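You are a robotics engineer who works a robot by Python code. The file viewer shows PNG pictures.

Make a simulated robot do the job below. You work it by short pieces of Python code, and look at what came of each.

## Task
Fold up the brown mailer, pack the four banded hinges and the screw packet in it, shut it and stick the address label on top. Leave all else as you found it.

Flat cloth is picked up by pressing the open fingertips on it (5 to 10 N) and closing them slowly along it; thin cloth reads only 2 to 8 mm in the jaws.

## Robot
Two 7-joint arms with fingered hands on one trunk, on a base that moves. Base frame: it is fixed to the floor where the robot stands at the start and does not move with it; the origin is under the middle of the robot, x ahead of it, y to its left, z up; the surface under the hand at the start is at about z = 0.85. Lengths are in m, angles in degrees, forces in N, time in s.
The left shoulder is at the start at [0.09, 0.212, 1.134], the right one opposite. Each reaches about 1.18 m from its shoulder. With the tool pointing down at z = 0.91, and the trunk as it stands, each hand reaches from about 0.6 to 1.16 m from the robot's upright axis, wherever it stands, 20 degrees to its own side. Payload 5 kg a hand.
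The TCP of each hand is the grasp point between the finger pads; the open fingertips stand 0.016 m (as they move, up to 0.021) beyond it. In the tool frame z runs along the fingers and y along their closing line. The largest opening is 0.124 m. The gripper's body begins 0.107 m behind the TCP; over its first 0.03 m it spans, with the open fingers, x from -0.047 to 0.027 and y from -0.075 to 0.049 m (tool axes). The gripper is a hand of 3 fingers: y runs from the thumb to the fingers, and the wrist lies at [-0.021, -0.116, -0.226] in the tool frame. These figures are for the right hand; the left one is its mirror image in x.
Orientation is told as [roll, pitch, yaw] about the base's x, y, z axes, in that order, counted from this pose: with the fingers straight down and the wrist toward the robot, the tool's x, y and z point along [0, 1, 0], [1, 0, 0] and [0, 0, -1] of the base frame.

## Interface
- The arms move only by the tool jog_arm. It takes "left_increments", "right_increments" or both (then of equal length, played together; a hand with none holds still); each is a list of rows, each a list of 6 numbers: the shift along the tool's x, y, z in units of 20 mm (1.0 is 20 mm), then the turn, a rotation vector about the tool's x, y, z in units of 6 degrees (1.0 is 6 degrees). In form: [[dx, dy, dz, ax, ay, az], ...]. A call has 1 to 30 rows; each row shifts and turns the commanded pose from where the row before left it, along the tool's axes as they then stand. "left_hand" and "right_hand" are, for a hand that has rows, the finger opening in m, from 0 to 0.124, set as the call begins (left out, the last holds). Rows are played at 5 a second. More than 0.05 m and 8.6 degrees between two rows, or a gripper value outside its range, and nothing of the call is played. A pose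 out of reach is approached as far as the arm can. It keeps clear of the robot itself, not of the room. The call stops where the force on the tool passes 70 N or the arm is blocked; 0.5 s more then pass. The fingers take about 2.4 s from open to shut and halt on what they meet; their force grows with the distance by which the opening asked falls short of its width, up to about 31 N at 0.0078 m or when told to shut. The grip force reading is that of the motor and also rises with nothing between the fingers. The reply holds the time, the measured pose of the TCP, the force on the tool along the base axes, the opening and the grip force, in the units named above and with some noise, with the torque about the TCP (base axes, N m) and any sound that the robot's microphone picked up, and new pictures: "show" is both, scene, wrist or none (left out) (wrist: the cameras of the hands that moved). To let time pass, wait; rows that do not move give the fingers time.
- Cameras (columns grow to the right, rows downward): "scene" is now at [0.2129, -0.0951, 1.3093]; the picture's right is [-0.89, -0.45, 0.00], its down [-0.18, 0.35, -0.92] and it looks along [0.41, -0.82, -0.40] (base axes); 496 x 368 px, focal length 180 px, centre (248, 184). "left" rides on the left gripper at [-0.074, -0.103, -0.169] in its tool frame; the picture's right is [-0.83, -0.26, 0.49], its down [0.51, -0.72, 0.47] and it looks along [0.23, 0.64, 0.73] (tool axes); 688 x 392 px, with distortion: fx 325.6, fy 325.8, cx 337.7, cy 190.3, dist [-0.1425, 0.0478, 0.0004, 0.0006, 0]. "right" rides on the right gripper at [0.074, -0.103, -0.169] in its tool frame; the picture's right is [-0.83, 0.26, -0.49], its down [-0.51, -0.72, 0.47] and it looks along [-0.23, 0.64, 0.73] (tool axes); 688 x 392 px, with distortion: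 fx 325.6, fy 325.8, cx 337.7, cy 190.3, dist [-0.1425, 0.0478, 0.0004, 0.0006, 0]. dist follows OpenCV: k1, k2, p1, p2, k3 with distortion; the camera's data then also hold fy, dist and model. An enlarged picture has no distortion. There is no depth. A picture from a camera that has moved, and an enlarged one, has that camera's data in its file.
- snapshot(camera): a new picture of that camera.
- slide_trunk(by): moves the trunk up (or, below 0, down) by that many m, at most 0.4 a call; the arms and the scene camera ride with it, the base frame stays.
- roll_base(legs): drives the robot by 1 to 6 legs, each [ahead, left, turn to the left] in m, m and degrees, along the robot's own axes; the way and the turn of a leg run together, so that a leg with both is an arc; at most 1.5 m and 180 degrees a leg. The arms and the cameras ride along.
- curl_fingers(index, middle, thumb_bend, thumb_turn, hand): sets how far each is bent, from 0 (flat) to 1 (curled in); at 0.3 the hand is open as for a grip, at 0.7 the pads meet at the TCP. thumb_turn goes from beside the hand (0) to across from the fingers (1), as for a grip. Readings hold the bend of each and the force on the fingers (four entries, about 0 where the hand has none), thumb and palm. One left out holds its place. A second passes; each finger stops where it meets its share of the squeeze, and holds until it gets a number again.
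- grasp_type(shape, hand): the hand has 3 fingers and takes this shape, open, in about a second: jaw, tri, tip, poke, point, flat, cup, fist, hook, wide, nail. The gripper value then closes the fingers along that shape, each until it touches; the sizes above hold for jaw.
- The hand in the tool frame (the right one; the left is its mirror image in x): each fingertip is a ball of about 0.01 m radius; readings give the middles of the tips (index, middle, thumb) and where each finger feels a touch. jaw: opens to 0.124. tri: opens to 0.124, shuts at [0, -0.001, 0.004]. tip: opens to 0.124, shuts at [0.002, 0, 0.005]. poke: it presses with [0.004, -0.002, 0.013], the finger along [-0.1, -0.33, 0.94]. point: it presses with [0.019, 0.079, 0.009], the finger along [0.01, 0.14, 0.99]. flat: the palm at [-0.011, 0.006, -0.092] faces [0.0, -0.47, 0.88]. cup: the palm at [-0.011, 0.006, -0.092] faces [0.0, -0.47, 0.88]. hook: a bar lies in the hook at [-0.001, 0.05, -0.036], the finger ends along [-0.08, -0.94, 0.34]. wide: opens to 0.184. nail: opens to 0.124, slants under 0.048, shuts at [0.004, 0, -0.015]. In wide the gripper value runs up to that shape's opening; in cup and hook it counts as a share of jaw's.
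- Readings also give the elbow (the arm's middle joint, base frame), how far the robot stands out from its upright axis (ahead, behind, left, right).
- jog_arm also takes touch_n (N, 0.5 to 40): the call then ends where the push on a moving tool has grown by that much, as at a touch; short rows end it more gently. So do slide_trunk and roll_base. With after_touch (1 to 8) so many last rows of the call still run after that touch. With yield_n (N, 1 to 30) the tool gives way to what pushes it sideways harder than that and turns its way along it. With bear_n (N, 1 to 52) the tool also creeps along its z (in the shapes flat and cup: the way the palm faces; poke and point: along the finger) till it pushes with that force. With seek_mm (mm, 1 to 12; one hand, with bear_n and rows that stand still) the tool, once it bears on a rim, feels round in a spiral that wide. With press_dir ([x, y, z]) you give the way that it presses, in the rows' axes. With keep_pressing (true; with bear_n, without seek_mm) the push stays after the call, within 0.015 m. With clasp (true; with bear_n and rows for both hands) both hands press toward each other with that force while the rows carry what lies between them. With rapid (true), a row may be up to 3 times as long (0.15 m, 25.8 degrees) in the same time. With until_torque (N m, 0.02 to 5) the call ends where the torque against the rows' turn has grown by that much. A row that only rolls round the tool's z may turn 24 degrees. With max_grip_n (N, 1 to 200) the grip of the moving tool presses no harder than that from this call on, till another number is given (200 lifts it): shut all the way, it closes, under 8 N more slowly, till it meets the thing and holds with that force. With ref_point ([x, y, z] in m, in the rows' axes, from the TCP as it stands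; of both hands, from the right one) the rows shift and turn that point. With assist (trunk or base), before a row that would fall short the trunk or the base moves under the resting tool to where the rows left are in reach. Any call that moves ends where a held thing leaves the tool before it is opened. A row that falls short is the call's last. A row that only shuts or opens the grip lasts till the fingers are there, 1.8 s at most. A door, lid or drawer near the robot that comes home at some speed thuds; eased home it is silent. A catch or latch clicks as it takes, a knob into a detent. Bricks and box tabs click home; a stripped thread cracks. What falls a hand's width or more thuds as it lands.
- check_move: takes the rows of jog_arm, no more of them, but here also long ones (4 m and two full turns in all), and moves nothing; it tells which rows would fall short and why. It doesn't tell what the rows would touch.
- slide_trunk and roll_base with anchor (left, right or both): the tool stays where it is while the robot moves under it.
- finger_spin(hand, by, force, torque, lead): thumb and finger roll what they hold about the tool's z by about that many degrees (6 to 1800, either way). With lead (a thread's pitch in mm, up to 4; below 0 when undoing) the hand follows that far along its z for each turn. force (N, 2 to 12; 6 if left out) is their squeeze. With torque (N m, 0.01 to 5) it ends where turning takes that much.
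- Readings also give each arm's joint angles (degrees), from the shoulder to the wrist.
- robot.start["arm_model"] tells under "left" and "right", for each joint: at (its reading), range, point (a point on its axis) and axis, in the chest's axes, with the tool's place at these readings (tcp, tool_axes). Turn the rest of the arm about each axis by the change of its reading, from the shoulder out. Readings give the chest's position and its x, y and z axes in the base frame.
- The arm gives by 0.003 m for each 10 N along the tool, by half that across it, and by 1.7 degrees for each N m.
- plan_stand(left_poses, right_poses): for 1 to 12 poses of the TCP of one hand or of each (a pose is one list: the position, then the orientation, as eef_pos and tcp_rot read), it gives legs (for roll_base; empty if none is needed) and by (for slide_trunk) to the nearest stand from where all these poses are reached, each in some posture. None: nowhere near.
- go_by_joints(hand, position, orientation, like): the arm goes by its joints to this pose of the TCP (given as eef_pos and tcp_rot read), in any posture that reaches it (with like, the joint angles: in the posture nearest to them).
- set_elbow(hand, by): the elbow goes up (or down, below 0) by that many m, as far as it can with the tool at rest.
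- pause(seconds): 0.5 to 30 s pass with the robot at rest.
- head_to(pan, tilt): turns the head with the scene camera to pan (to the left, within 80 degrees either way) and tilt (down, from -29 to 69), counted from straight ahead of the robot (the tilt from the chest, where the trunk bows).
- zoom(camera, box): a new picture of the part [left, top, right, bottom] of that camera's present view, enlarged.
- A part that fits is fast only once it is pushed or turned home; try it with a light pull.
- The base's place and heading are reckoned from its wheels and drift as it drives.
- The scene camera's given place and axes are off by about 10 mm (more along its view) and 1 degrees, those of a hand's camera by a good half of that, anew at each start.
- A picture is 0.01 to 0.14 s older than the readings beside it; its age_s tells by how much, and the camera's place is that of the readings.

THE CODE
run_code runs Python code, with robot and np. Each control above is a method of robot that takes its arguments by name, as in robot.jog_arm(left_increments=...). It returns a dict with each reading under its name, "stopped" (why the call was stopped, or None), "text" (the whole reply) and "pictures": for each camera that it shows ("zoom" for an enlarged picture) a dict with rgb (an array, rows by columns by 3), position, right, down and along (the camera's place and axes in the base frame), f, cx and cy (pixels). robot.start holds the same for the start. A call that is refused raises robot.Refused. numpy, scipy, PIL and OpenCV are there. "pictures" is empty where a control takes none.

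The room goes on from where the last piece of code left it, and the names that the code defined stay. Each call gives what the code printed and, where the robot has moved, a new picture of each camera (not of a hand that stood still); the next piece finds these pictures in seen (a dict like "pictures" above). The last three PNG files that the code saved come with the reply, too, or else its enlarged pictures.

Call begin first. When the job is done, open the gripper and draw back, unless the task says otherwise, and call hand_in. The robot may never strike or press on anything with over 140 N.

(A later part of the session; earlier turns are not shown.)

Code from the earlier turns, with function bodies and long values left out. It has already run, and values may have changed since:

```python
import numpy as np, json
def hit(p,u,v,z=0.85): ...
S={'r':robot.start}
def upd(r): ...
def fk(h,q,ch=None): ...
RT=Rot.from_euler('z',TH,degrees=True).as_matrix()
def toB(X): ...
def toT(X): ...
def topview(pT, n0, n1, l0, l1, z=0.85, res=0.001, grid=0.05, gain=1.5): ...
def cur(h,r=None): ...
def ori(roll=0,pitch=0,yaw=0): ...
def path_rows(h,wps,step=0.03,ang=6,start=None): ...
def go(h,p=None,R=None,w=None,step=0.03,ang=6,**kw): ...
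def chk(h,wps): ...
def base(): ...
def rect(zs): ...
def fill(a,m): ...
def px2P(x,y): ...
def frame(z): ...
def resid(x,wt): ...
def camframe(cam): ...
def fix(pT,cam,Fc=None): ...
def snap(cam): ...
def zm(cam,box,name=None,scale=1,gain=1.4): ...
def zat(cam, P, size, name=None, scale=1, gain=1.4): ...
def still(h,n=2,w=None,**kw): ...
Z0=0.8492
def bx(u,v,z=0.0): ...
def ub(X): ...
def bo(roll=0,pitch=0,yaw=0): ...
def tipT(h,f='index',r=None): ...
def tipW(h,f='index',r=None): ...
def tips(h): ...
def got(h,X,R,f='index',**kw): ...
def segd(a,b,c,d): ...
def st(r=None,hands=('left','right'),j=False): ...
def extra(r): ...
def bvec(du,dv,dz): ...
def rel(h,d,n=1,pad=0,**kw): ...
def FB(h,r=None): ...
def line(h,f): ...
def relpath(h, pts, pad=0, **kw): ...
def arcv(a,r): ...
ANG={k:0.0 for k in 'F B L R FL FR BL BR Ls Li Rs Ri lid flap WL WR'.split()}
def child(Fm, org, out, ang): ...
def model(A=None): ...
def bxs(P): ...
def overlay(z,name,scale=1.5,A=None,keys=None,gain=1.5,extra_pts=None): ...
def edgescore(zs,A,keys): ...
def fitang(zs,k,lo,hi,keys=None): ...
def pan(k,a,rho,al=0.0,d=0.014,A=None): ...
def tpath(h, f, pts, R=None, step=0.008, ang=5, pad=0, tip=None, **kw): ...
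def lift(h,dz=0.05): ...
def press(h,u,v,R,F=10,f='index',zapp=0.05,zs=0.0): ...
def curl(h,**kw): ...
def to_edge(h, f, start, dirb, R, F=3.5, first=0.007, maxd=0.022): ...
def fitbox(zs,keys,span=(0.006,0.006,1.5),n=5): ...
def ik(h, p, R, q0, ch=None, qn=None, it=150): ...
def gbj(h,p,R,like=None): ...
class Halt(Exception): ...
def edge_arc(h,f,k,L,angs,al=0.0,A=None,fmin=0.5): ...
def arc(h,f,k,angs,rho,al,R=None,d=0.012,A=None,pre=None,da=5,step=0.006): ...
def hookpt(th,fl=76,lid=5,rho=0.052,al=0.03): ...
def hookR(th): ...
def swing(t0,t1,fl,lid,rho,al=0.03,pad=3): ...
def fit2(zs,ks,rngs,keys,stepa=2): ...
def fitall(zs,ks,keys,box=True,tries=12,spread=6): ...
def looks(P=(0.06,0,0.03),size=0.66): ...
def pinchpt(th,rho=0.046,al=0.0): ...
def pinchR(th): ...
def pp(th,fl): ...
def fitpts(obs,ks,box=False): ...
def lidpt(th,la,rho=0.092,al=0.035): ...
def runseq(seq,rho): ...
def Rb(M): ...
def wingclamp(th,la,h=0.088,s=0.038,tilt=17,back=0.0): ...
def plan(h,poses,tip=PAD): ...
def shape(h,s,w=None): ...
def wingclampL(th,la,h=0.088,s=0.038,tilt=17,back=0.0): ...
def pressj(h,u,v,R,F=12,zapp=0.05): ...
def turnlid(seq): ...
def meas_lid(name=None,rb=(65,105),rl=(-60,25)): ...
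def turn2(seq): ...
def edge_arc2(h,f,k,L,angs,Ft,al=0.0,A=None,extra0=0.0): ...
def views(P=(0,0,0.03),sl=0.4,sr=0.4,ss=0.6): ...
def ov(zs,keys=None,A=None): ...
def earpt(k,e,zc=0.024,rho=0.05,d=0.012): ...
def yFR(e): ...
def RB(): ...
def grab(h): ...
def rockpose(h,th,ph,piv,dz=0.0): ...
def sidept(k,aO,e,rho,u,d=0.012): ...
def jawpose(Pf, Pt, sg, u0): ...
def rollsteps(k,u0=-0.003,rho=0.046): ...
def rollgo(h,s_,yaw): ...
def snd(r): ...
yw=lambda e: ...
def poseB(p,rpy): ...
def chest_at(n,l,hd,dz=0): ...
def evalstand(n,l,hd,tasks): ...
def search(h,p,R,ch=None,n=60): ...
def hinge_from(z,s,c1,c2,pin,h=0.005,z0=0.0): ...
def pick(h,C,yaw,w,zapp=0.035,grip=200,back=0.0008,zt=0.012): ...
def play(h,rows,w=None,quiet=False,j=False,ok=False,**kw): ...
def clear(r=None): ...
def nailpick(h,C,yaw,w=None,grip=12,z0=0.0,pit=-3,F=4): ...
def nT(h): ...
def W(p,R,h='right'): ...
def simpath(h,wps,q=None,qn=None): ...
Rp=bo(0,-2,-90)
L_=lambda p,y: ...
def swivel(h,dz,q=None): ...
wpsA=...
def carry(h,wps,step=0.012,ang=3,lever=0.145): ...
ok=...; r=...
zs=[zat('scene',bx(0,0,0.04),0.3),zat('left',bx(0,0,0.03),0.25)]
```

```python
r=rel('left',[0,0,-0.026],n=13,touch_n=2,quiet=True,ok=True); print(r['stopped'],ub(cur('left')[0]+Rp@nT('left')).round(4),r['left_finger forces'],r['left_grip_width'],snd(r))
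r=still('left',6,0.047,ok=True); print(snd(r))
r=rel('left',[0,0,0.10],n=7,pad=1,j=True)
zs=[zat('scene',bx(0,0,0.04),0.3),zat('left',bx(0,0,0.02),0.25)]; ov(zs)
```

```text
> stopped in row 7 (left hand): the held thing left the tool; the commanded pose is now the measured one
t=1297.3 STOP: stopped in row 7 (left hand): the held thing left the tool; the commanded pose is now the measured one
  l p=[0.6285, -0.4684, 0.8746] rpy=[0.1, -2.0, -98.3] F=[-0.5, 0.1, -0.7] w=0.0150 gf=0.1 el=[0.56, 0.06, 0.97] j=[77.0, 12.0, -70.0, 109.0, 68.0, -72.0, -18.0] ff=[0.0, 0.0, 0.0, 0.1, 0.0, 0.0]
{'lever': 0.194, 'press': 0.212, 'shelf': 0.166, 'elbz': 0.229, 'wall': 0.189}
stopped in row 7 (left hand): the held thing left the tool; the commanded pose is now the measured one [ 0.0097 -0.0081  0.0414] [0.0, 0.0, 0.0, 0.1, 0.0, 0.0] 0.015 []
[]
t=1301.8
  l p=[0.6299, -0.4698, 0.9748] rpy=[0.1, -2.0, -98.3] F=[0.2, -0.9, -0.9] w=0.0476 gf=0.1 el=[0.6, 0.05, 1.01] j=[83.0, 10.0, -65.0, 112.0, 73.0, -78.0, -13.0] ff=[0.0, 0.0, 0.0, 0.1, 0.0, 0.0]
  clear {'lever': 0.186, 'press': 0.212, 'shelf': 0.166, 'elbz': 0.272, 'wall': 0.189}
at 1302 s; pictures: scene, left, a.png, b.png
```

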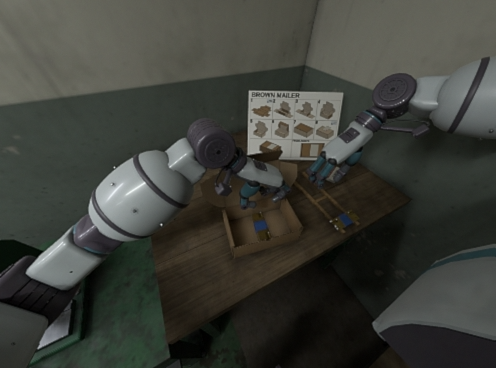

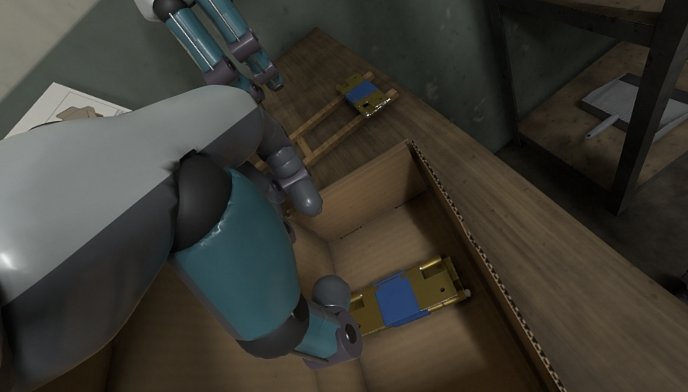

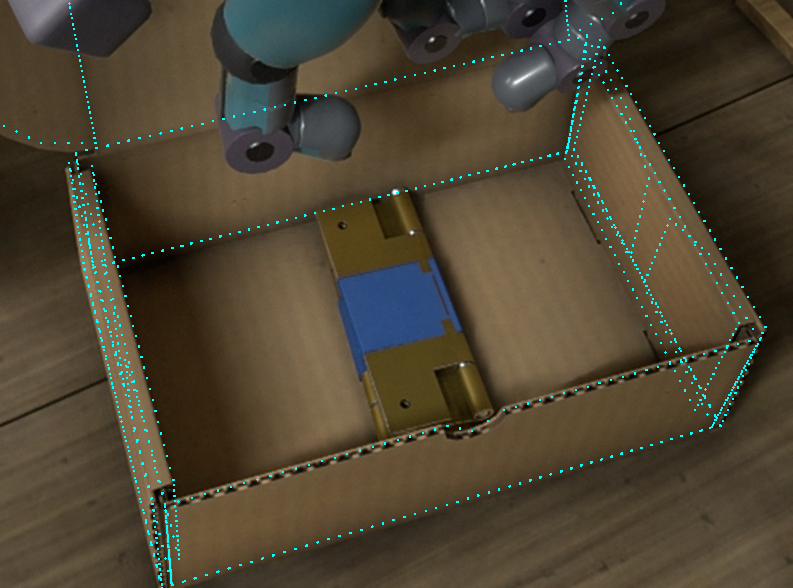

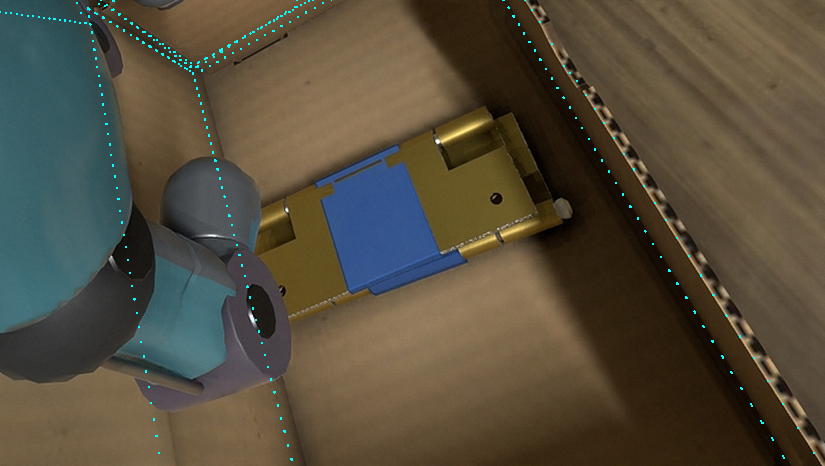

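```python
z=zat('scene',bx(0.1,0,0.15),0.5); print(fit2([z],['lid','flap'],[(-40,-20),(35,60)],['lid','flap','WL','WR'])); print(ANG)
def boxpts():
    M=model()[1]; out=[]
    for k in ('lid','flap','WL','WR','L','F','R'):
        P=bxs(M[k])
        for a,b in zip(P,np.roll(P,-1,0)): out+=[a+(b-a)*s for s in np.linspace(0,1,6)]
    return np.array(out)
def armsph(h,q):
    p,R,pts,ax=fk(h,q); pts=toT(pts); p=toT(p); R=RT.T@R; sx=1 if h=='right' else -1
    sp=[(pts[3],0.075)]+[(pts[4]+(pts[5]-pts[4])*s,r_) for s,r_ in ((0,0.07),(0.2,0.092),(0.4,0.095),(0.55,0.08),(0.75,0.05),(1,0.06))]
    sp+=[(p+R@np.array([sx*0.074,-0.103,-0.169]),0.04),(p+R@np.array([-sx*0.01,-0.06,-0.15]),0.05)]
    return sp
def simpath(h,wps,q=None):
    q=np.array(S['r'][h+'_joint angles'] if q is None else q,float); B=boxpts()
    for p,R in wps:
        q,e=ik(h,p,R,q,it=60); rr=dict(S['r']); rr[h+'_joint angles']=q; pts=toT(fk(h,q)[2]); rr[h+'_elbow']=toB(pts[3])
        sp=armsph(h,q); db=[np.linalg.norm(B-c,axis=1).min()-r_ for c,r_ in sp]; c=clear(rr)
        dl=min(segd(c_,c_+1e-6,[0.71,0.185,0.94],[0.777,0.179,1.282])-r_-0.015 for c_,r_ in sp)
        print((p-[0,0,Z0]).round(2),q.round(0),'e%.3f'%e,'el',pts[3].round(2),'box %.3f(%d) lev %.3f'%(min(db),np.argmin(db),dl),{k:c[k] for k in (('lever','press','elbz') if h=='left' else ('shelf','wall'))})
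    return q
out=[L_((0.635,-0.38,0.125),-92),L_((0.66,-0.29,0.125),-80),L_((0.72,-0.25,0.10),-70),L_((0.80,-0.24,0.08),-65),L_((0.88,-0.26,0.07),-60),L_((0.96,-0.30,0.07),-55)]
q=simpath('left',out,q=swivel('left',-0.05))
for dz in (0.15,0.22):
    print(dz); q2=swivel('left',dz,q); simpath('left',[L_((0.97,-0.33,0.07),-50),L_((0.975,-0.42,0.06),-47),L_((0.977,-0.4995,0.06),-47),L_((0.977,-0.4995,0.012),-47)],q=q2)
```

```text
{'lid': -16.7, 'flap': 49.2}
None
{'F': 87, 'B': 86.0, 'L': 90, 'R': 90, 'FL': 90, 'FR': 90, 'BL': 90, 'BR': 90, 'Ls': 90, 'Li': 90, 'Rs': 90, 'Ri': 90, 'lid': -16.7, 'flap': 49.2, 'WL': 1.0, 'WR': 0.3}
[ 0.64 -0.38  0.11] [ 71.  16. -54. 119.  68. -87. -15.] e0.000 el [0.53 0.1  0.95] box 0.047(8) lev 0.109 {'lever': 0.199, 'press': 0.2, 'elbz': 0.207}
[ 0.66 -0.29  0.11] [ 68.  26. -47. 124.  67. -86. -10.] e0.000 el [0.49 0.17 0.95] box 0.102(8) lev 0.107 {'lever': 0.205, 'press': 0.183, 'elbz': 0.209}
[ 0.72 -0.25  0.08] [ 66.  29. -45. 119.  63. -82.  -9.] e0.000 el [0.48 0.2  0.95] box 0.098(8) lev 0.078 {'lever': 0.196, 'press': 0.182, 'elbz': 0.208}
[ 0.8  -0.24  0.06] [ 69.  26. -44. 108.  61. -79. -12.] e0.000 el [0.5  0.18 0.95] box 0.100(8) lev 0.055 {'lever': 0.171, 'press': 0.17, 'elbz': 0.213}
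[ 0.88 -0.26  0.05] [ 73.  20. -45.  96.  58. -76. -13.] e0.000 el [0.53 0.13 0.96] box 0.085(7) lev 0.064 {'lever': 0.163, 'press': 0.172, 'elbz': 0.225}
[ 0.96 -0.3   0.05] [ 78.  12. -46.  81.  54. -73. -14.] e0.000 el [0.57 0.07 0.99] box 0.083(7) lev 0.091 {'lever': 0.178, 'press': 0.197, 'elbz': 0.251}
0.15
[ 0.97 -0.33  0.05] [101.  19. -84.  79.  72. -50.   7.] e0.000 el [0.63 0.12 1.14] box 0.074(7) lev 0.042 {'lever': 0.129, 'press': 0.167, 'elbz': 0.404}
[ 0.98 -0.42  0.04] [101.  10. -85.  73.  66. -50.  15.] e0.000 el [0.65 0.04 1.14] box 0.062(7) lev 0.079 {'lever': 0.169, 'press': 0.229, 'elbz': 0.401}
[ 0.98 -0.5   0.04] [101.   0. -86.  64.  65. -50.  16.] e0.000 el [ 0.66 -0.03  1.14] box 0.053(3) lev 0.142 {'lever': 0.232, 'press': 0.3, 'elbz': 0.293}
[ 0.98 -0.5  -0.  ] [ 99.  -0. -87.  61.  64. -46.  15.] e0.000 el [ 0.65 -0.04  1.12] box 0.026(3) lev 0.150 {'lever': 0.24, 'press': 0.3, 'elbz': 0.269}
0.22
[ 0.97 -0.33  0.05] [ 112.   19. -101.   79.   82.  -39.   11.] e0.000 el [0.64 0.12 1.22] box 0.074(7) lev 0.043 {'lever': 0.13, 'press': 0.221, 'elbz': 0.479}
[ 0.98 -0.42  0.04] [ 111.    9. -102.   73.   77.  -39.   20.] e0.000 el [0.66 0.04 1.21] box 0.062(7) lev 0.081 {'lever': 0.171, 'press': 0.272, 'elbz': 0.475}
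[ 0.98 -0.5   0.04] [ 111.   -0. -101.   64.   77.  -40.   21.] e0.000 el [ 0.67 -0.03  1.21] box 0.076(7) lev 0.144 {'lever': 0.234, 'press': 0.331, 'elbz': 0.358}
[ 0.98 -0.5  -0.  ] [ 107.   -1. -103.   61.   75.  -38.   20.] e0.000 el [ 0.66 -0.04  1.18] box 0.046(3) lev 0.152 {'lever': 0.242, 'press': 0.325, 'elbz': 0.331}
at 1302 s; pictures: 1772_zoom.png
```

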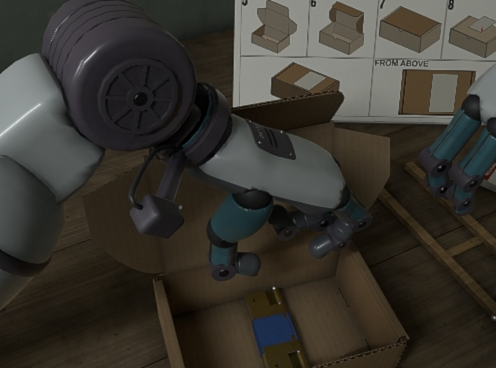

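```python
ANG.update(lid=-29,flap=47)
r=upd(robot.set_elbow(hand='left',by=-0.04)); extra(r)
ok=carry('left',out+[L_((0.975,-0.36,0.075),-50)],step=0.025,ang=5,lever=0.14)
z=zat('scene',bx(0.1,0,0.15),0.5); fit2([z],['lid','flap'],[(-38,-22),(35,60)],['lid','flap','WL','WR']); overlay(z,'a.png',1.6)
q2=swivel('left',0.18); simpath('left',[L_((0.975,-0.36,0.075),-50),L_((0.975,-0.42,0.06),-47),L_((0.977,-0.4995,0.06),-47),L_((0.977,-0.4995,0.012),-47)],q=q2)
```

```text
[ 0.636 -0.379  0.109] 0.0476 0.1 None el [0.55 0.11 0.97] {'lever': 0.183, 'press': 0.179, 'shelf': 0.166, 'elbz': 0.227, 'wall': 0.188}
[ 0.662 -0.292  0.108] 0.0476 0.0 None el [0.5  0.19 0.97] {'lever': 0.197, 'press': 0.168, 'shelf': 0.166, 'elbz': 0.227, 'wall': 0.188}
[ 0.725 -0.25   0.084] 0.0476 0.3 [[-0.0001, 0.0754, -0.0464], None, None] el [0.49 0.21 0.97] {'lever': 0.186, 'press': 0.166, 'shelf': 0.166, 'elbz': 0.23, 'wall': 0.188}
[ 0.802 -0.239  0.065] 0.0476 0.1 None el [0.5  0.2  0.97] {'lever': 0.162, 'press': 0.155, 'shelf': 0.166, 'elbz': 0.234, 'wall': 0.188}
[ 0.883 -0.258  0.053] 0.0476 0.0 None el [0.54 0.15 0.98] {'lever': 0.153, 'press': 0.157, 'shelf': 0.166, 'elbz': 0.243, 'wall': 0.187}
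[ 0.964 -0.3    0.058] 0.0476 0.0 None el [0.58 0.09 1.01] {'lever': 0.167, 'press': 0.183, 'shelf': 0.165, 'elbz': 0.265, 'wall': 0.187}
[ 0.976 -0.358  0.057] 0.0476 0.0 None el [0.6  0.04 1.01] {'lever': 0.194, 'press': 0.224, 'shelf': 0.166, 'elbz': 0.27, 'wall': 0.187}
{'lid': -21.3, 'flap': 43.5}
[ 0.98 -0.36  0.06] [108.  16. -94.  77.  77. -44.  10.] e0.000 el [0.65 0.1  1.19] box 0.070(7) lev 0.047 {'lever': 0.137, 'press': 0.215, 'elbz': 0.451}
[ 0.98 -0.42  0.04] [107.  10. -95.  73.  72. -44.  19.] e0.000 el [0.66 0.05 1.19] box 0.054(7) lev 0.077 {'lever': 0.167, 'press': 0.251, 'elbz': 0.445}
[ 0.98 -0.5   0.04] [107.   1. -95.  64.  72. -44.  19.] e0.000 el [ 0.67 -0.03  1.18] box 0.067(7) lev 0.140 {'lever': 0.23, 'press': 0.315, 'elbz': 0.332}
[ 0.98 -0.5  -0.  ] [104.  -0. -97.  62.  71. -41.  19.] e0.000 el [ 0.66 -0.04  1.16] box 0.038(3) lev 0.148 {'lever': 0.238, 'press': 0.311, 'elbz': 0.306}
at 1313 s; pictures: scene, left, a.png
```

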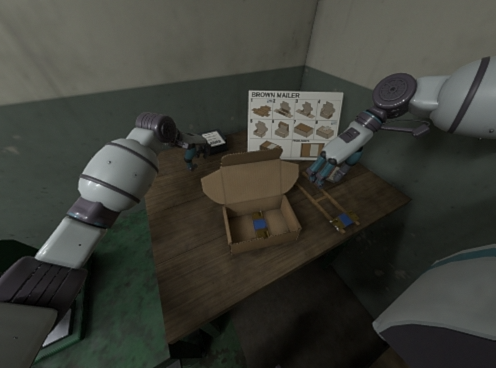

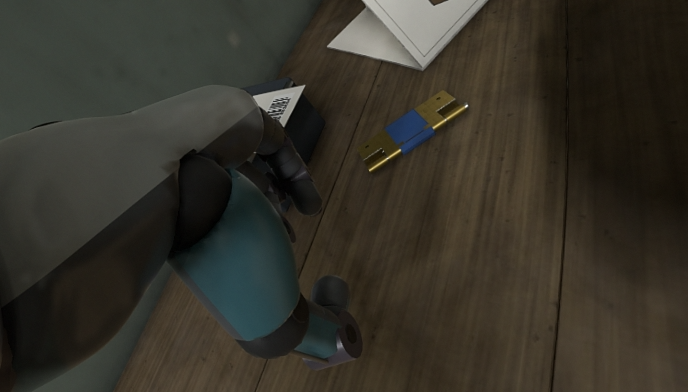

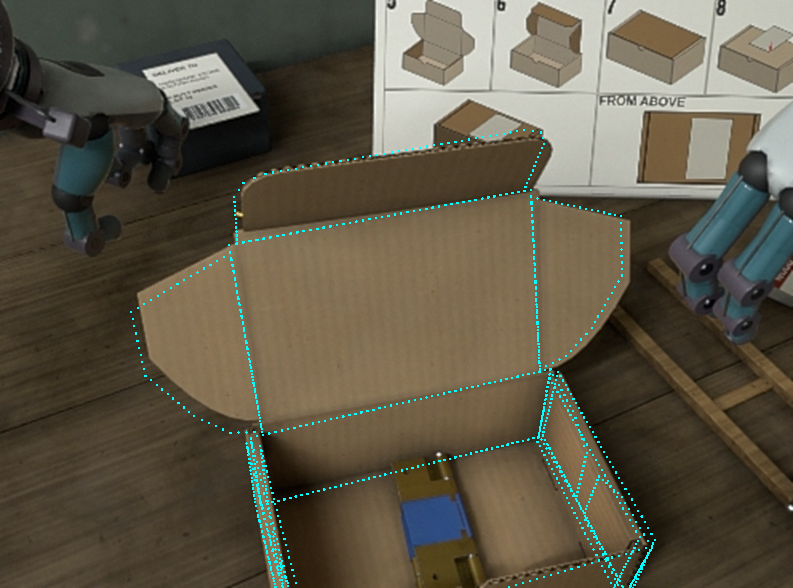

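```python
ANG.update(lid=-28,flap=47)
z=zat('scene',bx(0.03,0,0.05),0.4); fitbox([z],['F','B','L','R','Ls','Rs'],(0.012,0.012,7),7)
z=zat('scene',bx(0.1,0,0.15),0.5); fit2([z],['lid','flap'],[(-38,-20),(35,60)],['lid','flap','WL','WR']); overlay(z,'c.png',1.3)
ok=carry('left',[L_((0.955,-0.375,0.075),-47)],step=0.02)
r=upd(robot.set_elbow(hand='left',by=0.09)); extra(r); st(hands=['left'],j=True)
ok=carry('left',[L_((0.958,-0.42,0.07),-47)],step=0.02)
r=upd(robot.set_elbow(hand='left',by=0.10)); extra(r); st(hands=['left'],j=True)
simpath('left',[L_((0.965,-0.49,0.065),-47),L_((0.977,-0.4995,0.012),-47)])
ok=carry('left',[L_((0.965,-0.49,0.07),-47)],step=0.015); still('left',2)
za=zat('left',[0.977,-0.4995,Z0],0.18,'a.png',1.2,gain=1.7); zb=zat('scene',[0.977,-0.4995,Z0+0.05],0.35,'b.png',1.5,gain=1.7)
```

```text
BOX [0.6213, -0.4551, -11.38]
{'lid': -20.9, 'flap': 45.7}
[ 0.959 -0.372  0.061] 0.0476 0.1 None el [0.59 0.03 1.  ] {'lever': 0.199, 'press': 0.228, 'shelf': 0.166, 'elbz': 0.259, 'wall': 0.187}
t=1314.6
  l p=[0.9609, -0.3736, 0.9097] rpy=[0.5, -1.9, -46.5] F=[-0.5, -0.8, 0.4] w=0.0476 gf=0.0 el=[0.62, 0.08, 1.09] j=[93.0, 14.0, -72.0, 81.0, 58.0, -59.0, 12.0] ff=[0.0, 0.0, 0.0, 0.0, 0.1, 0.0]
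  clear {'lever': 0.151, 'press': 0.178, 'shelf': 0.166, 'elbz': 0.348, 'wall': 0.187}
[ 0.958 -0.418  0.054] 0.0476 0.0 None el [0.63 0.05 1.09] {'lever': 0.172, 'press': 0.211, 'shelf': 0.167, 'elbz': 0.347, 'wall': 0.187}
t=1316.9
  l p=[0.9582, -0.4173, 0.9028] rpy=[-0.2, -2.2, -47.1] F=[0.1, 1.0, -0.2] w=0.0476 gf=0.1 el=[0.65, 0.06, 1.18] j=[106.0, 11.0, -93.0, 77.0, 69.0, -46.0, 21.0] ff=[0.0, 0.0, 0.0, 0.1, 0.1, 0.0]
  clear {'lever': 0.158, 'press': 0.238, 'shelf': 0.166, 'elbz': 0.441, 'wall': 0.188}
[ 0.97 -0.49  0.05] [106.   3. -93.  68.  69. -46.  21.] e0.000 el [ 0.66 -0.01  1.18] box 0.052(7) lev 0.125 {'lever': 0.215, 'press': 0.297, 'elbz': 0.327}
[ 0.98 -0.5  -0.  ] [102.  -1. -94.  61.  69. -42.  18.] e0.000 el [ 0.66 -0.04  1.15] box 0.032(3) lev 0.149 {'lever': 0.239, 'press': 0.309, 'elbz': 0.298}
[ 0.966 -0.489  0.053] 0.0476 0.0 None el [ 0.67 -0.01  1.18] {'lever': 0.211, 'press': 0.294, 'shelf': 0.168, 'elbz': 0.328, 'wall': 0.188}
at 1319 s; pictures: scene, left, c.png, a.png, b.png
```

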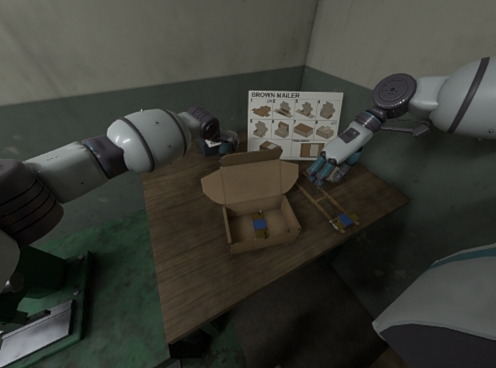

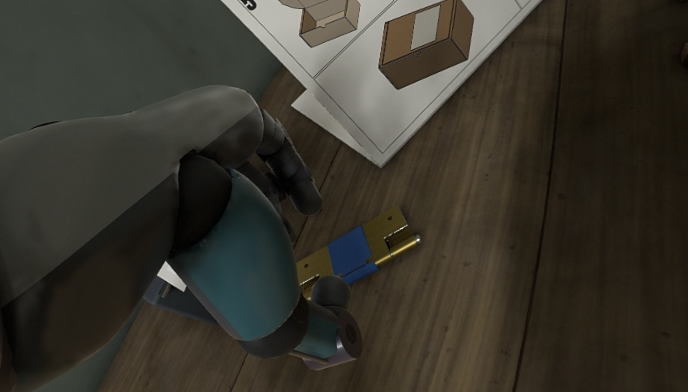

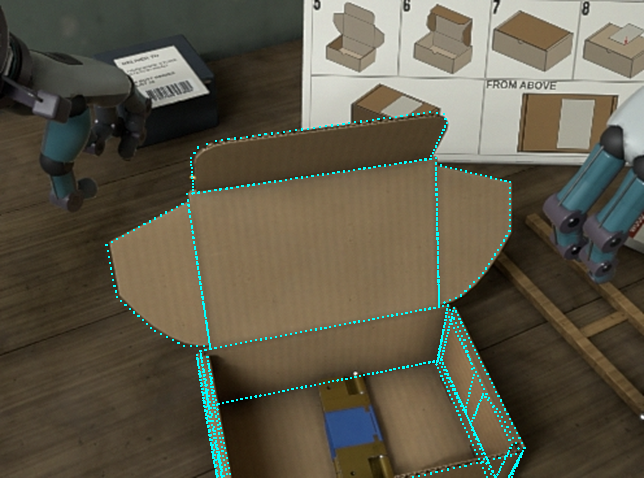

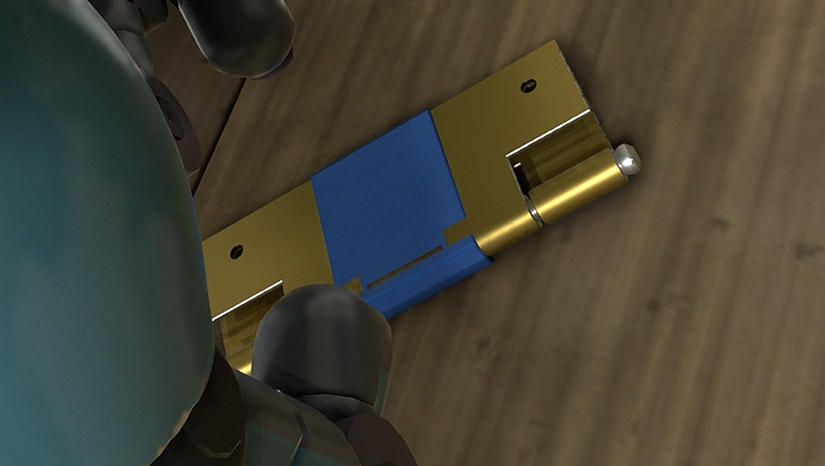

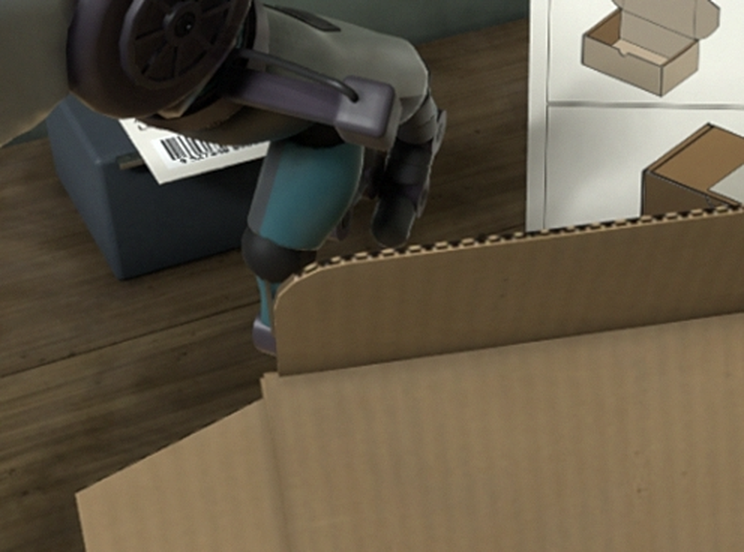

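```python
A=hit(za,556/1.2,39/1.2,Z0+0.003); B=hit(za,430/1.2,109/1.2,Z0+0.0035); B2=hit(za,312/1.2,177/1.2,Z0+0.0035); K=hit(za,627/1.2,159/1.2,Z0+0.005); print(A,B,B2,K)
ax=(B2-A)*[1,1,0]; ax/=np.linalg.norm(ax); nrm=np.array([ax[1],-ax[0],0]); yaw=np.degrees(np.arctan2(nrm[1],nrm[0]))
C=(B+B2)/2-ax*0.0005-nrm*0.021; print(C,yaw,(B-A)@ax,(B2-A)@ax,(K-A)@nrm)
r=nailpick('left',C,yaw,grip=8,pit=-0.5,F=5)
za=zat('left',C+[0,0,0.005],0.15,'a.png',1.2,gain=1.7)
if 0.03<r['left_grip_width']<0.042:
    r=rel('left',[0,0,0.02],n=5,pad=3,ok=True); print(r['left_grip_width'],r['left_finger forces'],r.get('left_touch'),r.get('left_mean force'))
    zb=zat('left',C+[0,0,0.022],0.15,'b.png',1.2,gain=1.7)
```

```text
[ 0.95679686 -0.55008966  0.8522    ] [ 0.98144372 -0.52653331  0.8527    ] [ 1.00584573 -0.50282261  0.8527    ] [ 0.92992221 -0.52479175  0.8542    ]
[ 0.97871265 -0.49990355  0.8527    ] -46.059830309862775 0.03409324941041513 0.06811729225931834 -0.03686463604845644
touch [ 0.9807 -0.4986  0.0122] [0.3, 0.2, 1.0] [0.9, 0.0, 0.1, 0.1, 0.1, 0.0] [[-0.0076, 0.0288, -0.0033], None, None]
bear [ 0.9809 -0.4989  0.0124] [0.28, 0.17, 4.06] [5.6, 0.0, 0.0, 0.1, 0.0, 0.1] [[-0.0081, 0.0288, -0.0042], None, None]
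closed 0.0352 8.0 [9.3, 0.0, 0.0, 0.0, 6.9, 0.1] [0.76, -0.06, 5.05] [[-0.0019, 0.0203, -0.0071], None, [-0.0026, -0.0217, -0.013]] [[-0.0036, 0.0267, -0.0148], [0.0122, -0.0043, -0.0695], [-0.0028, -0.0293, -0.0163]] [ 0.9811 -0.4981  0.011 ]
t=1331.2
  l p=[0.9829, -0.4948, 0.8621] rpy=[-0.2, -0.5, -46.1] F=[-0.1, -0.4, -0.6] w=0.0342 gf=8.0
0.0342 [5.7, 0.1, 0.1, 0.0, 5.5, 0.1] [[0.0022, 0.0213, -0.0066], None, [-0.0029, -0.0216, -0.0122]] [-0.19, 0.13, -1.01]
at 1331 s; pictures: scene, left, a.png, b.png
```

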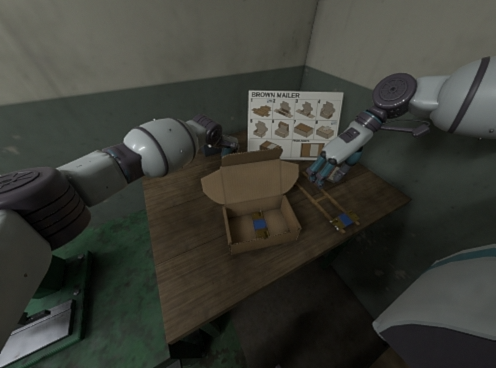

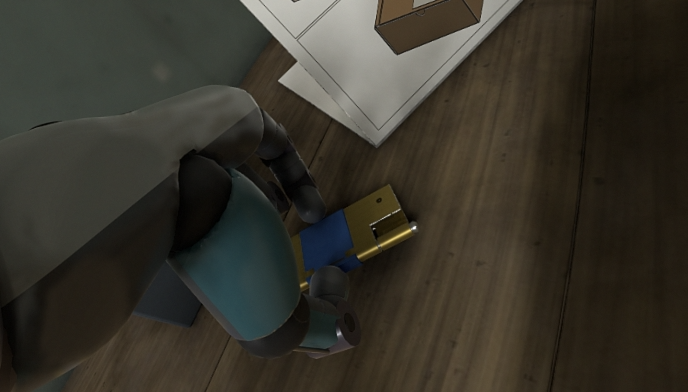

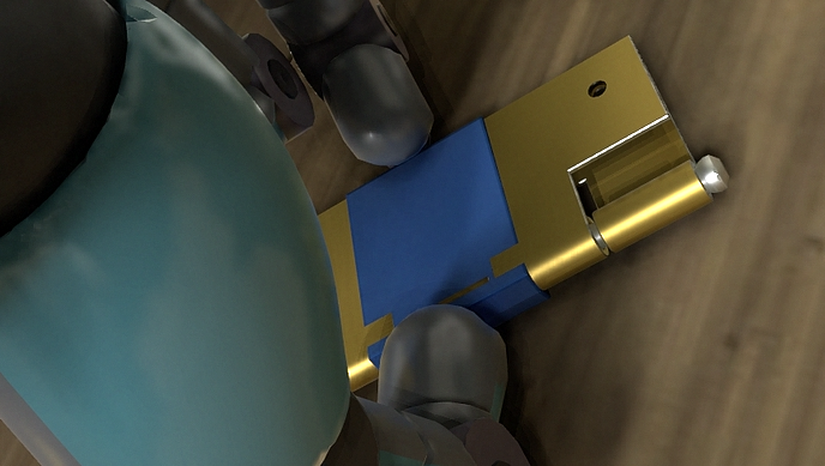

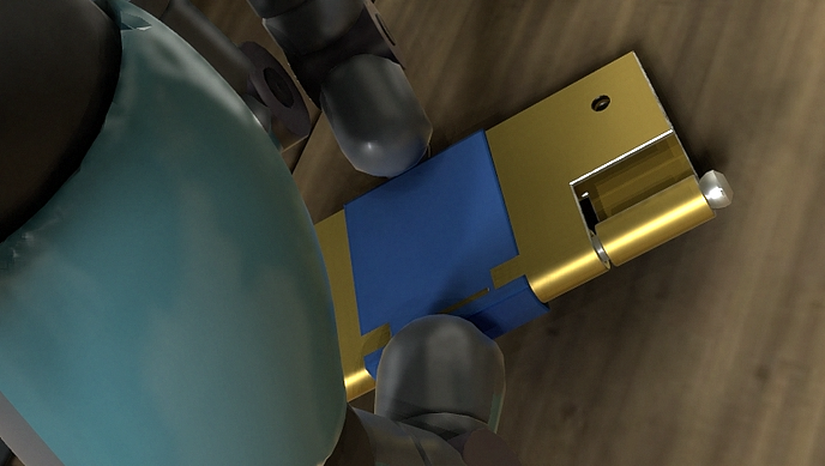

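```python
r=still('left',1,0.0,max_grip_n=10)
L_=lambda p,y: W([p[0],p[1],Z0+p[2]],ori(0,-0.5,y),'left')
ok=carry('left',[L_((0.965,-0.48,0.04),-47),L_((0.958,-0.42,0.04),-47)])
r=upd(robot.set_elbow(hand='left',by=-0.09)); extra(r)
ok=carry('left',[L_((0.955,-0.36,0.04),-50)])
r=upd(robot.set_elbow(hand='left',by=-0.09)); extra(r); st(hands=['left'],j=True)
wps=[L_((0.94,-0.295,0.04),-56),L_((0.88,-0.255,0.04),-60),L_((0.80,-0.235,0.04),-65),L_((0.72,-0.24,0.04),-72),L_((0.665,-0.255,0.05),-80)]
simpath('left',wps)
ok=carry('left',wps,lever=0.14)
zb=zat('scene',cur('left')[0],0.3,'b.png',1.4,gain=1.7)
```

```text
[ 0.966 -0.479  0.025] 0.0339 9.4 [[0.0025, 0.0208, -0.006], None, [-0.0009, -0.0213, -0.0095]] el [ 0.66 -0.01  1.16] {'lever': 0.213, 'press': 0.286, 'shelf': 0.165, 'elbz': 0.308, 'wall': 0.189}
[ 0.964 -0.418  0.025] 0.0339 9.4 [[0.0012, 0.0206, -0.0061], None, [-0.0009, -0.0214, -0.01]] el [0.65 0.04 1.16] {'lever': 0.166, 'press': 0.236, 'shelf': 0.166, 'elbz': 0.419, 'wall': 0.189}
[ 0.954 -0.358  0.023] 0.0334 9.3 [[0.0021, 0.0206, -0.0057], None, [-0.0008, -0.0207, -0.01]] el [0.62 0.09 1.07] {'lever': 0.151, 'press': 0.17, 'shelf': 0.165, 'elbz': 0.329, 'wall': 0.189}
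t=1338.5
  l p=[0.9545, -0.3586, 0.8718] rpy=[-0.1, -0.6, -50.0] F=[0.1, -0.7, -0.1] w=0.0333 gf=10.0 el=[0.58, 0.03, 0.97] j=[77.0, 7.0, -49.0, 79.0, 46.0, -72.0, -5.0] ff=[8.4, 0.1, 0.1, 0.0, 8.1, 0.0]
  clear {'lever': 0.21, 'press': 0.238, 'shelf': 0.166, 'elbz': 0.234, 'wall': 0.187}
[ 0.94 -0.29  0.02] [ 76.  14. -47.  83.  54. -73. -14.] e0.000 el [0.56 0.08 0.97] box 0.056(7) lev 0.095 {'lever': 0.179, 'press': 0.196, 'elbz': 0.233}
[ 0.88 -0.25  0.02] [ 71.  20. -46.  94.  57. -76. -15.] e0.000 el [0.52 0.13 0.95] box 0.082(7) lev 0.065 {'lever': 0.165, 'press': 0.177, 'elbz': 0.215}
[ 0.8  -0.23  0.02] [ 66.  26. -45. 107.  60. -78. -15.] e0.000 el [0.48 0.18 0.94] box 0.097(8) lev 0.056 {'lever': 0.174, 'press': 0.177, 'elbz': 0.2}
[ 0.72 -0.24  0.02] [ 62.  30. -46. 116.  62. -79. -15.] e0.000 el [0.45 0.2  0.93] box 0.099(8) lev 0.077 {'lever': 0.199, 'press': 0.194, 'elbz': 0.189}
[ 0.67 -0.25  0.03] [ 62.  30. -48. 122.  64. -81. -17.] e0.000 el [0.45 0.2  0.93] box 0.107(8) lev 0.097 {'lever': 0.216, 'press': 0.204, 'elbz': 0.187}
[ 0.944 -0.295  0.025] 0.0333 8.5 [[0.0005, 0.0201, -0.0056], None, [-0.0026, -0.0221, -0.011]] el [0.56 0.08 0.97] {'lever': 0.18, 'press': 0.198, 'shelf': 0.166, 'elbz': 0.232, 'wall': 0.188}
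[ 0.881 -0.251  0.023] 0.0339 9.5 [[0.0018, 0.0201, -0.0062], None, [-0.0026, -0.0222, -0.0096]] el [0.52 0.13 0.95] {'lever': 0.166, 'press': 0.178, 'shelf': 0.166, 'elbz': 0.212, 'wall': 0.188}
[ 0.805 -0.233  0.025] 0.0339 9.4 [[0.0016, 0.0199, -0.0061], None, [-0.0015, -0.0214, -0.0097]] el [0.48 0.18 0.94] {'lever': 0.174, 'press': 0.178, 'shelf': 0.166, 'elbz': 0.2, 'wall': 0.188}
[ 0.721 -0.239  0.023] 0.0339 9.6 [[0.0017, 0.0211, -0.0059], None, [-0.002, -0.0215, -0.0103]] el [0.45 0.2  0.93] {'lever': 0.2, 'press': 0.195, 'shelf': 0.166, 'elbz': 0.188, 'wall': 0.188}
[ 0.669 -0.254  0.033] 0.0336 9.7 [[0.0017, 0.0198, -0.006], None, [-0.0017, -0.0226, -0.0101]] el [0.45 0.2  0.93] {'lever': 0.216, 'press': 0.204, 'shelf': 0.166, 'elbz': 0.185, 'wall': 0.188}
at 1347 s; pictures: scene, left, b.png
```

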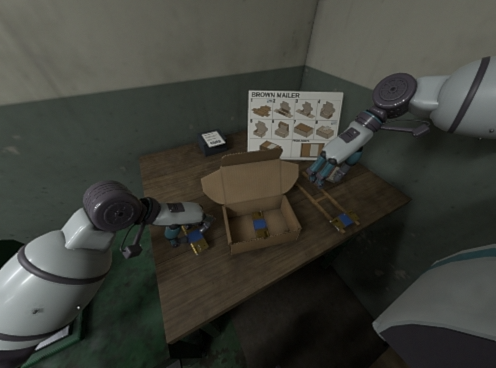

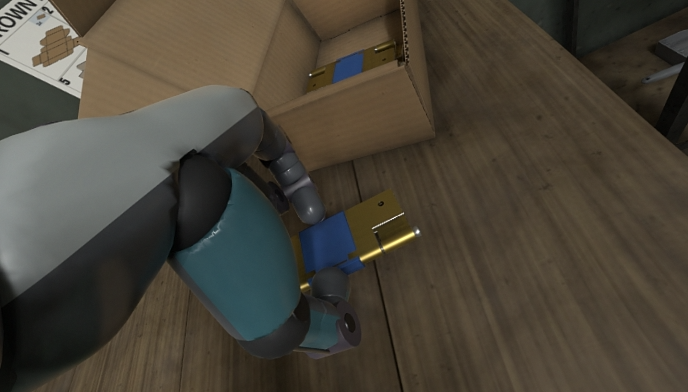

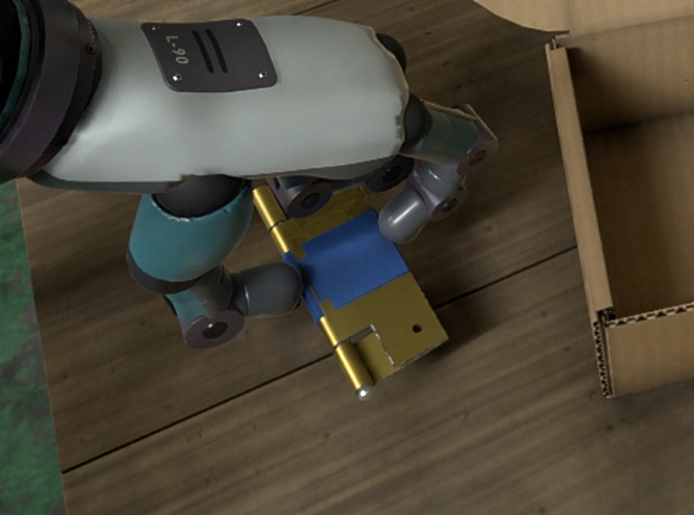

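```python
Rp=bo(0,-0.5,-90)
ok=carry('left',[L_((0.65,-0.255,0.115),-86),L_((0.64,-0.30,0.13),-92),L_((0.633,-0.39,0.13),-98),W(bx(0.009,-0.008,0.125),Rp,'left')],step=0.014)
r=upd(robot.set_elbow(hand='left',by=0.055)); extra(r)
z0=zat('left',bx(0,0,0.06),0.3,'c.png',1.0)
ok=carry('left',[W(bx(0.009,-0.008,0.05),Rp,'left')],step=0.012)
r=rel('left',[0,0,-0.022],n=11,touch_n=2,quiet=True,ok=True); print(r['stopped'],ub(cur('left')[0]+Rp@nT('left')).round(4),r['left_finger forces'],r['left_grip_width'],snd(r))
r=still('left',6,0.047,ok=True); print(snd(r))
r=rel('left',[0,0,0.10],n=7,pad=1,j=True)
zs=[zat('scene',bx(0,0,0.04),0.3),zat('left',bx(0,0,0.02),0.25)]; ov(zs)
```

```text
[ 0.652 -0.256  0.1  ] 0.0336 9.5 [[0.0021, 0.0201, -0.0059], None, [-0.002, -0.0217, -0.0105]] el [0.48 0.2  0.95] {'lever': 0.205, 'press': 0.182, 'shelf': 0.166, 'elbz': 0.213, 'wall': 0.188}
[ 0.641 -0.302  0.114] 0.0336 9.5 [[0.0025, 0.02, -0.0055], None, [-0.0028, -0.0225, -0.0091]] el [0.51 0.16 0.95] {'lever': 0.197, 'press': 0.175, 'shelf': 0.167, 'elbz': 0.215, 'wall': 0.187}
[ 0.637 -0.39   0.115] 0.0336 9.6 [[0.0031, 0.0202, -0.0066], None, [-0.0012, -0.0223, -0.0098]] el [0.55 0.08 0.96] {'lever': 0.193, 'press': 0.203, 'shelf': 0.167, 'elbz': 0.216, 'wall': 0.187}
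[ 0.633 -0.465  0.107] 0.0336 10.2 [[0.0025, 0.0201, -0.0058], None, [0.0, -0.022, -0.0091]] el [0.57 0.02 0.96] {'lever': 0.223, 'press': 0.253, 'shelf': 0.167, 'elbz': 0.223, 'wall': 0.187}
[ 0.632 -0.465  0.037] 0.0333 9.0 [[0.0009, 0.0196, -0.0059], None, [-0.0013, -0.0208, -0.0095]] el [0.57 0.05 0.98] {'lever': 0.194, 'press': 0.215, 'shelf': 0.166, 'elbz': 0.236, 'wall': 0.188}
None [ 0.0081 -0.0078  0.0305] [8.7, 0.0, 0.1, 0.1, 8.6, 0.0] 0.0333 []
[]
t=1362.5
  l p=[0.6295, -0.4664, 0.9635] rpy=[0.1, -0.4, -101.2] F=[1.1, -0.0, 0.3] w=0.0485 gf=0.0 el=[0.6, 0.04, 1.01] j=[83.0, 10.0, -66.0, 111.0, 74.0, -79.0, -16.0] ff=[0.0, 0.1, 0.0, 0.0, 0.0, 0.1]
  clear {'lever': 0.187, 'press': 0.215, 'shelf': 0.166, 'elbz': 0.272, 'wall': 0.187}
at 1363 s; pictures: scene, left, c.png, a.png, b.png
```

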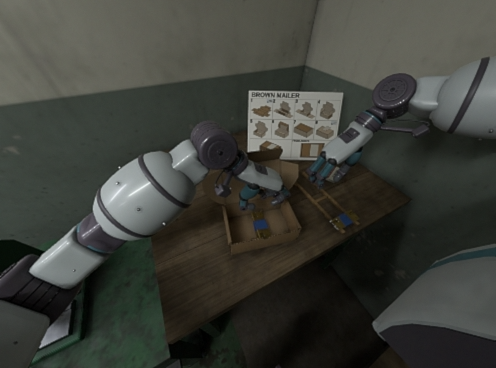

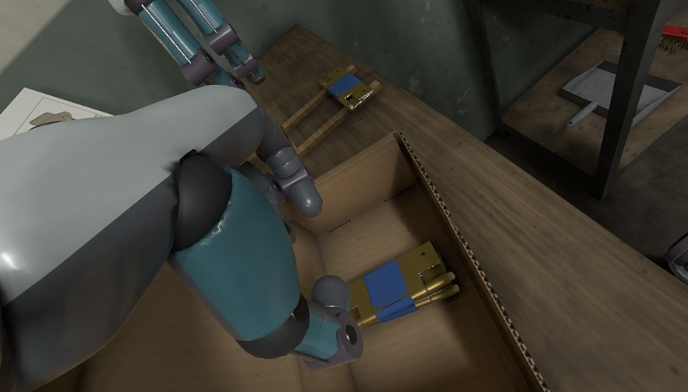

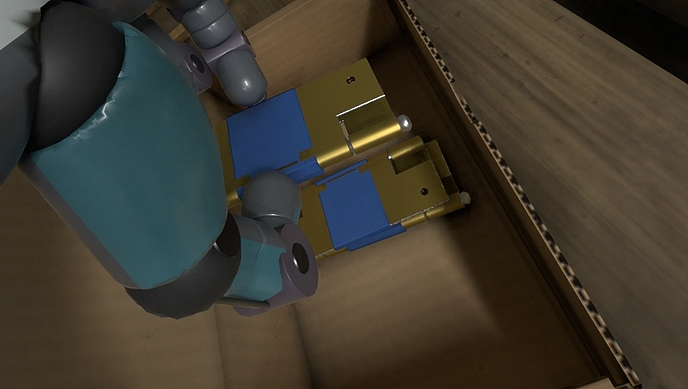

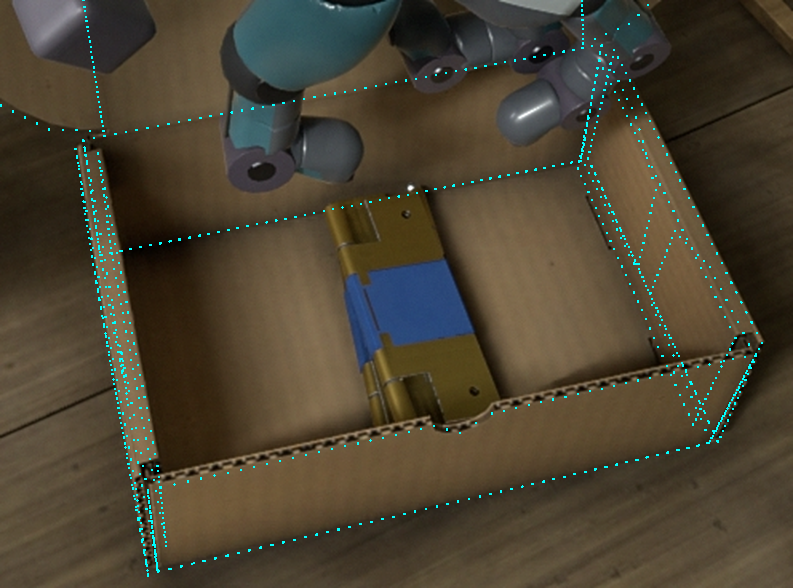

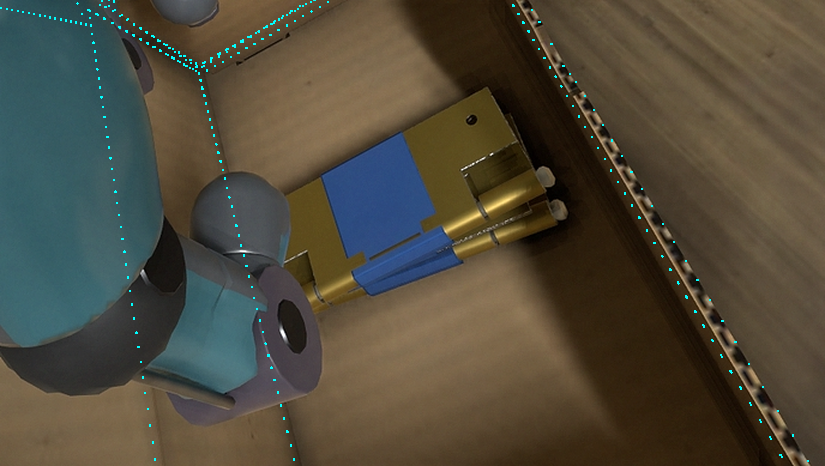

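```python
ok=carry('left',[L_((0.625,-0.36,0.135),-95),L_((0.62,-0.27,0.15),-88)],step=0.025,lever=0.14)
wps=[(np.array([0.66,-0.76,Z0+0.14]),ori(0,0,60)),(np.array([0.71,-0.86,Z0+0.10]),ori(0,0,30)),(np.array([0.72,-0.885,Z0+0.09]),ori(0,0,26))]
simpath('right',wps+[(np.array([0.72,-0.885,Z0+0.015]),ori(0,0,26))])
still('right',2,0.065)
ok=carry('right',wps,step=0.02,ang=5); still('right',2)
za=zat('right',[0.72,-0.885,Z0],0.2,'a.png',1.2,gain=1.4); zb=zat('scene',[0.72,-0.885,Z0+0.01],0.22,'b.png',1.5,gain=1.4)
```

```text
[ 0.629 -0.36   0.122] 0.0485 0.1 None el [0.56 0.14 1.01] {'lever': 0.164, 'press': 0.143, 'shelf': 0.167, 'elbz': 0.269, 'wall': 0.187}
[ 0.621 -0.269  0.132] 0.0485 0.1 None el [0.51 0.23 1.02] {'lever': 0.192, 'press': 0.145, 'shelf': 0.166, 'elbz': 0.281, 'wall': 0.188}
[ 0.66 -0.76  0.14] [ 66. 106. -57. 111. 132. -50. -66.] e0.000 el [ 0.2  -0.93  1.35] box 0.179(8) lev 0.940 {'shelf': 0.164, 'wall': 0.19}
[ 0.71 -0.86  0.1 ] [ 60. 106. -58. 103. 127. -35. -45.] e0.000 el [ 0.21 -0.93  1.35] box 0.224(7) lev 0.987 {'shelf': 0.175, 'wall': 0.157}
[ 0.72 -0.88  0.09] [ 59. 105. -58. 100. 126. -34. -43.] e0.000 el [ 0.22 -0.93  1.34] box 0.229(7) lev 1.001 {'shelf': 0.182, 'wall': 0.145}
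[ 0.72 -0.88  0.02] [ 58. 100. -63.  97. 127. -29. -48.] e0.000 el [ 0.24 -0.93  1.31] box 0.212(7) lev 1.000 {'shelf': 0.189, 'wall': 0.143}
[ 0.661 -0.758  0.141] 0.0626 0.1 None el [ 0.21 -0.93  1.35] {'lever': 0.191, 'press': 0.144, 'shelf': 0.163, 'elbz': 0.28, 'wall': 0.191}
[ 0.709 -0.862  0.098] 0.0626 0.1 None el [ 0.21 -0.93  1.35] {'lever': 0.191, 'press': 0.143, 'shelf': 0.175, 'elbz': 0.281, 'wall': 0.157}
[ 0.718 -0.884  0.091] 0.0626 0.0 None el [ 0.22 -0.93  1.34] {'lever': 0.191, 'press': 0.144, 'shelf': 0.18, 'elbz': 0.281, 'wall': 0.147}
at 1371 s; pictures: scene, right, left, a.png, b.png
```

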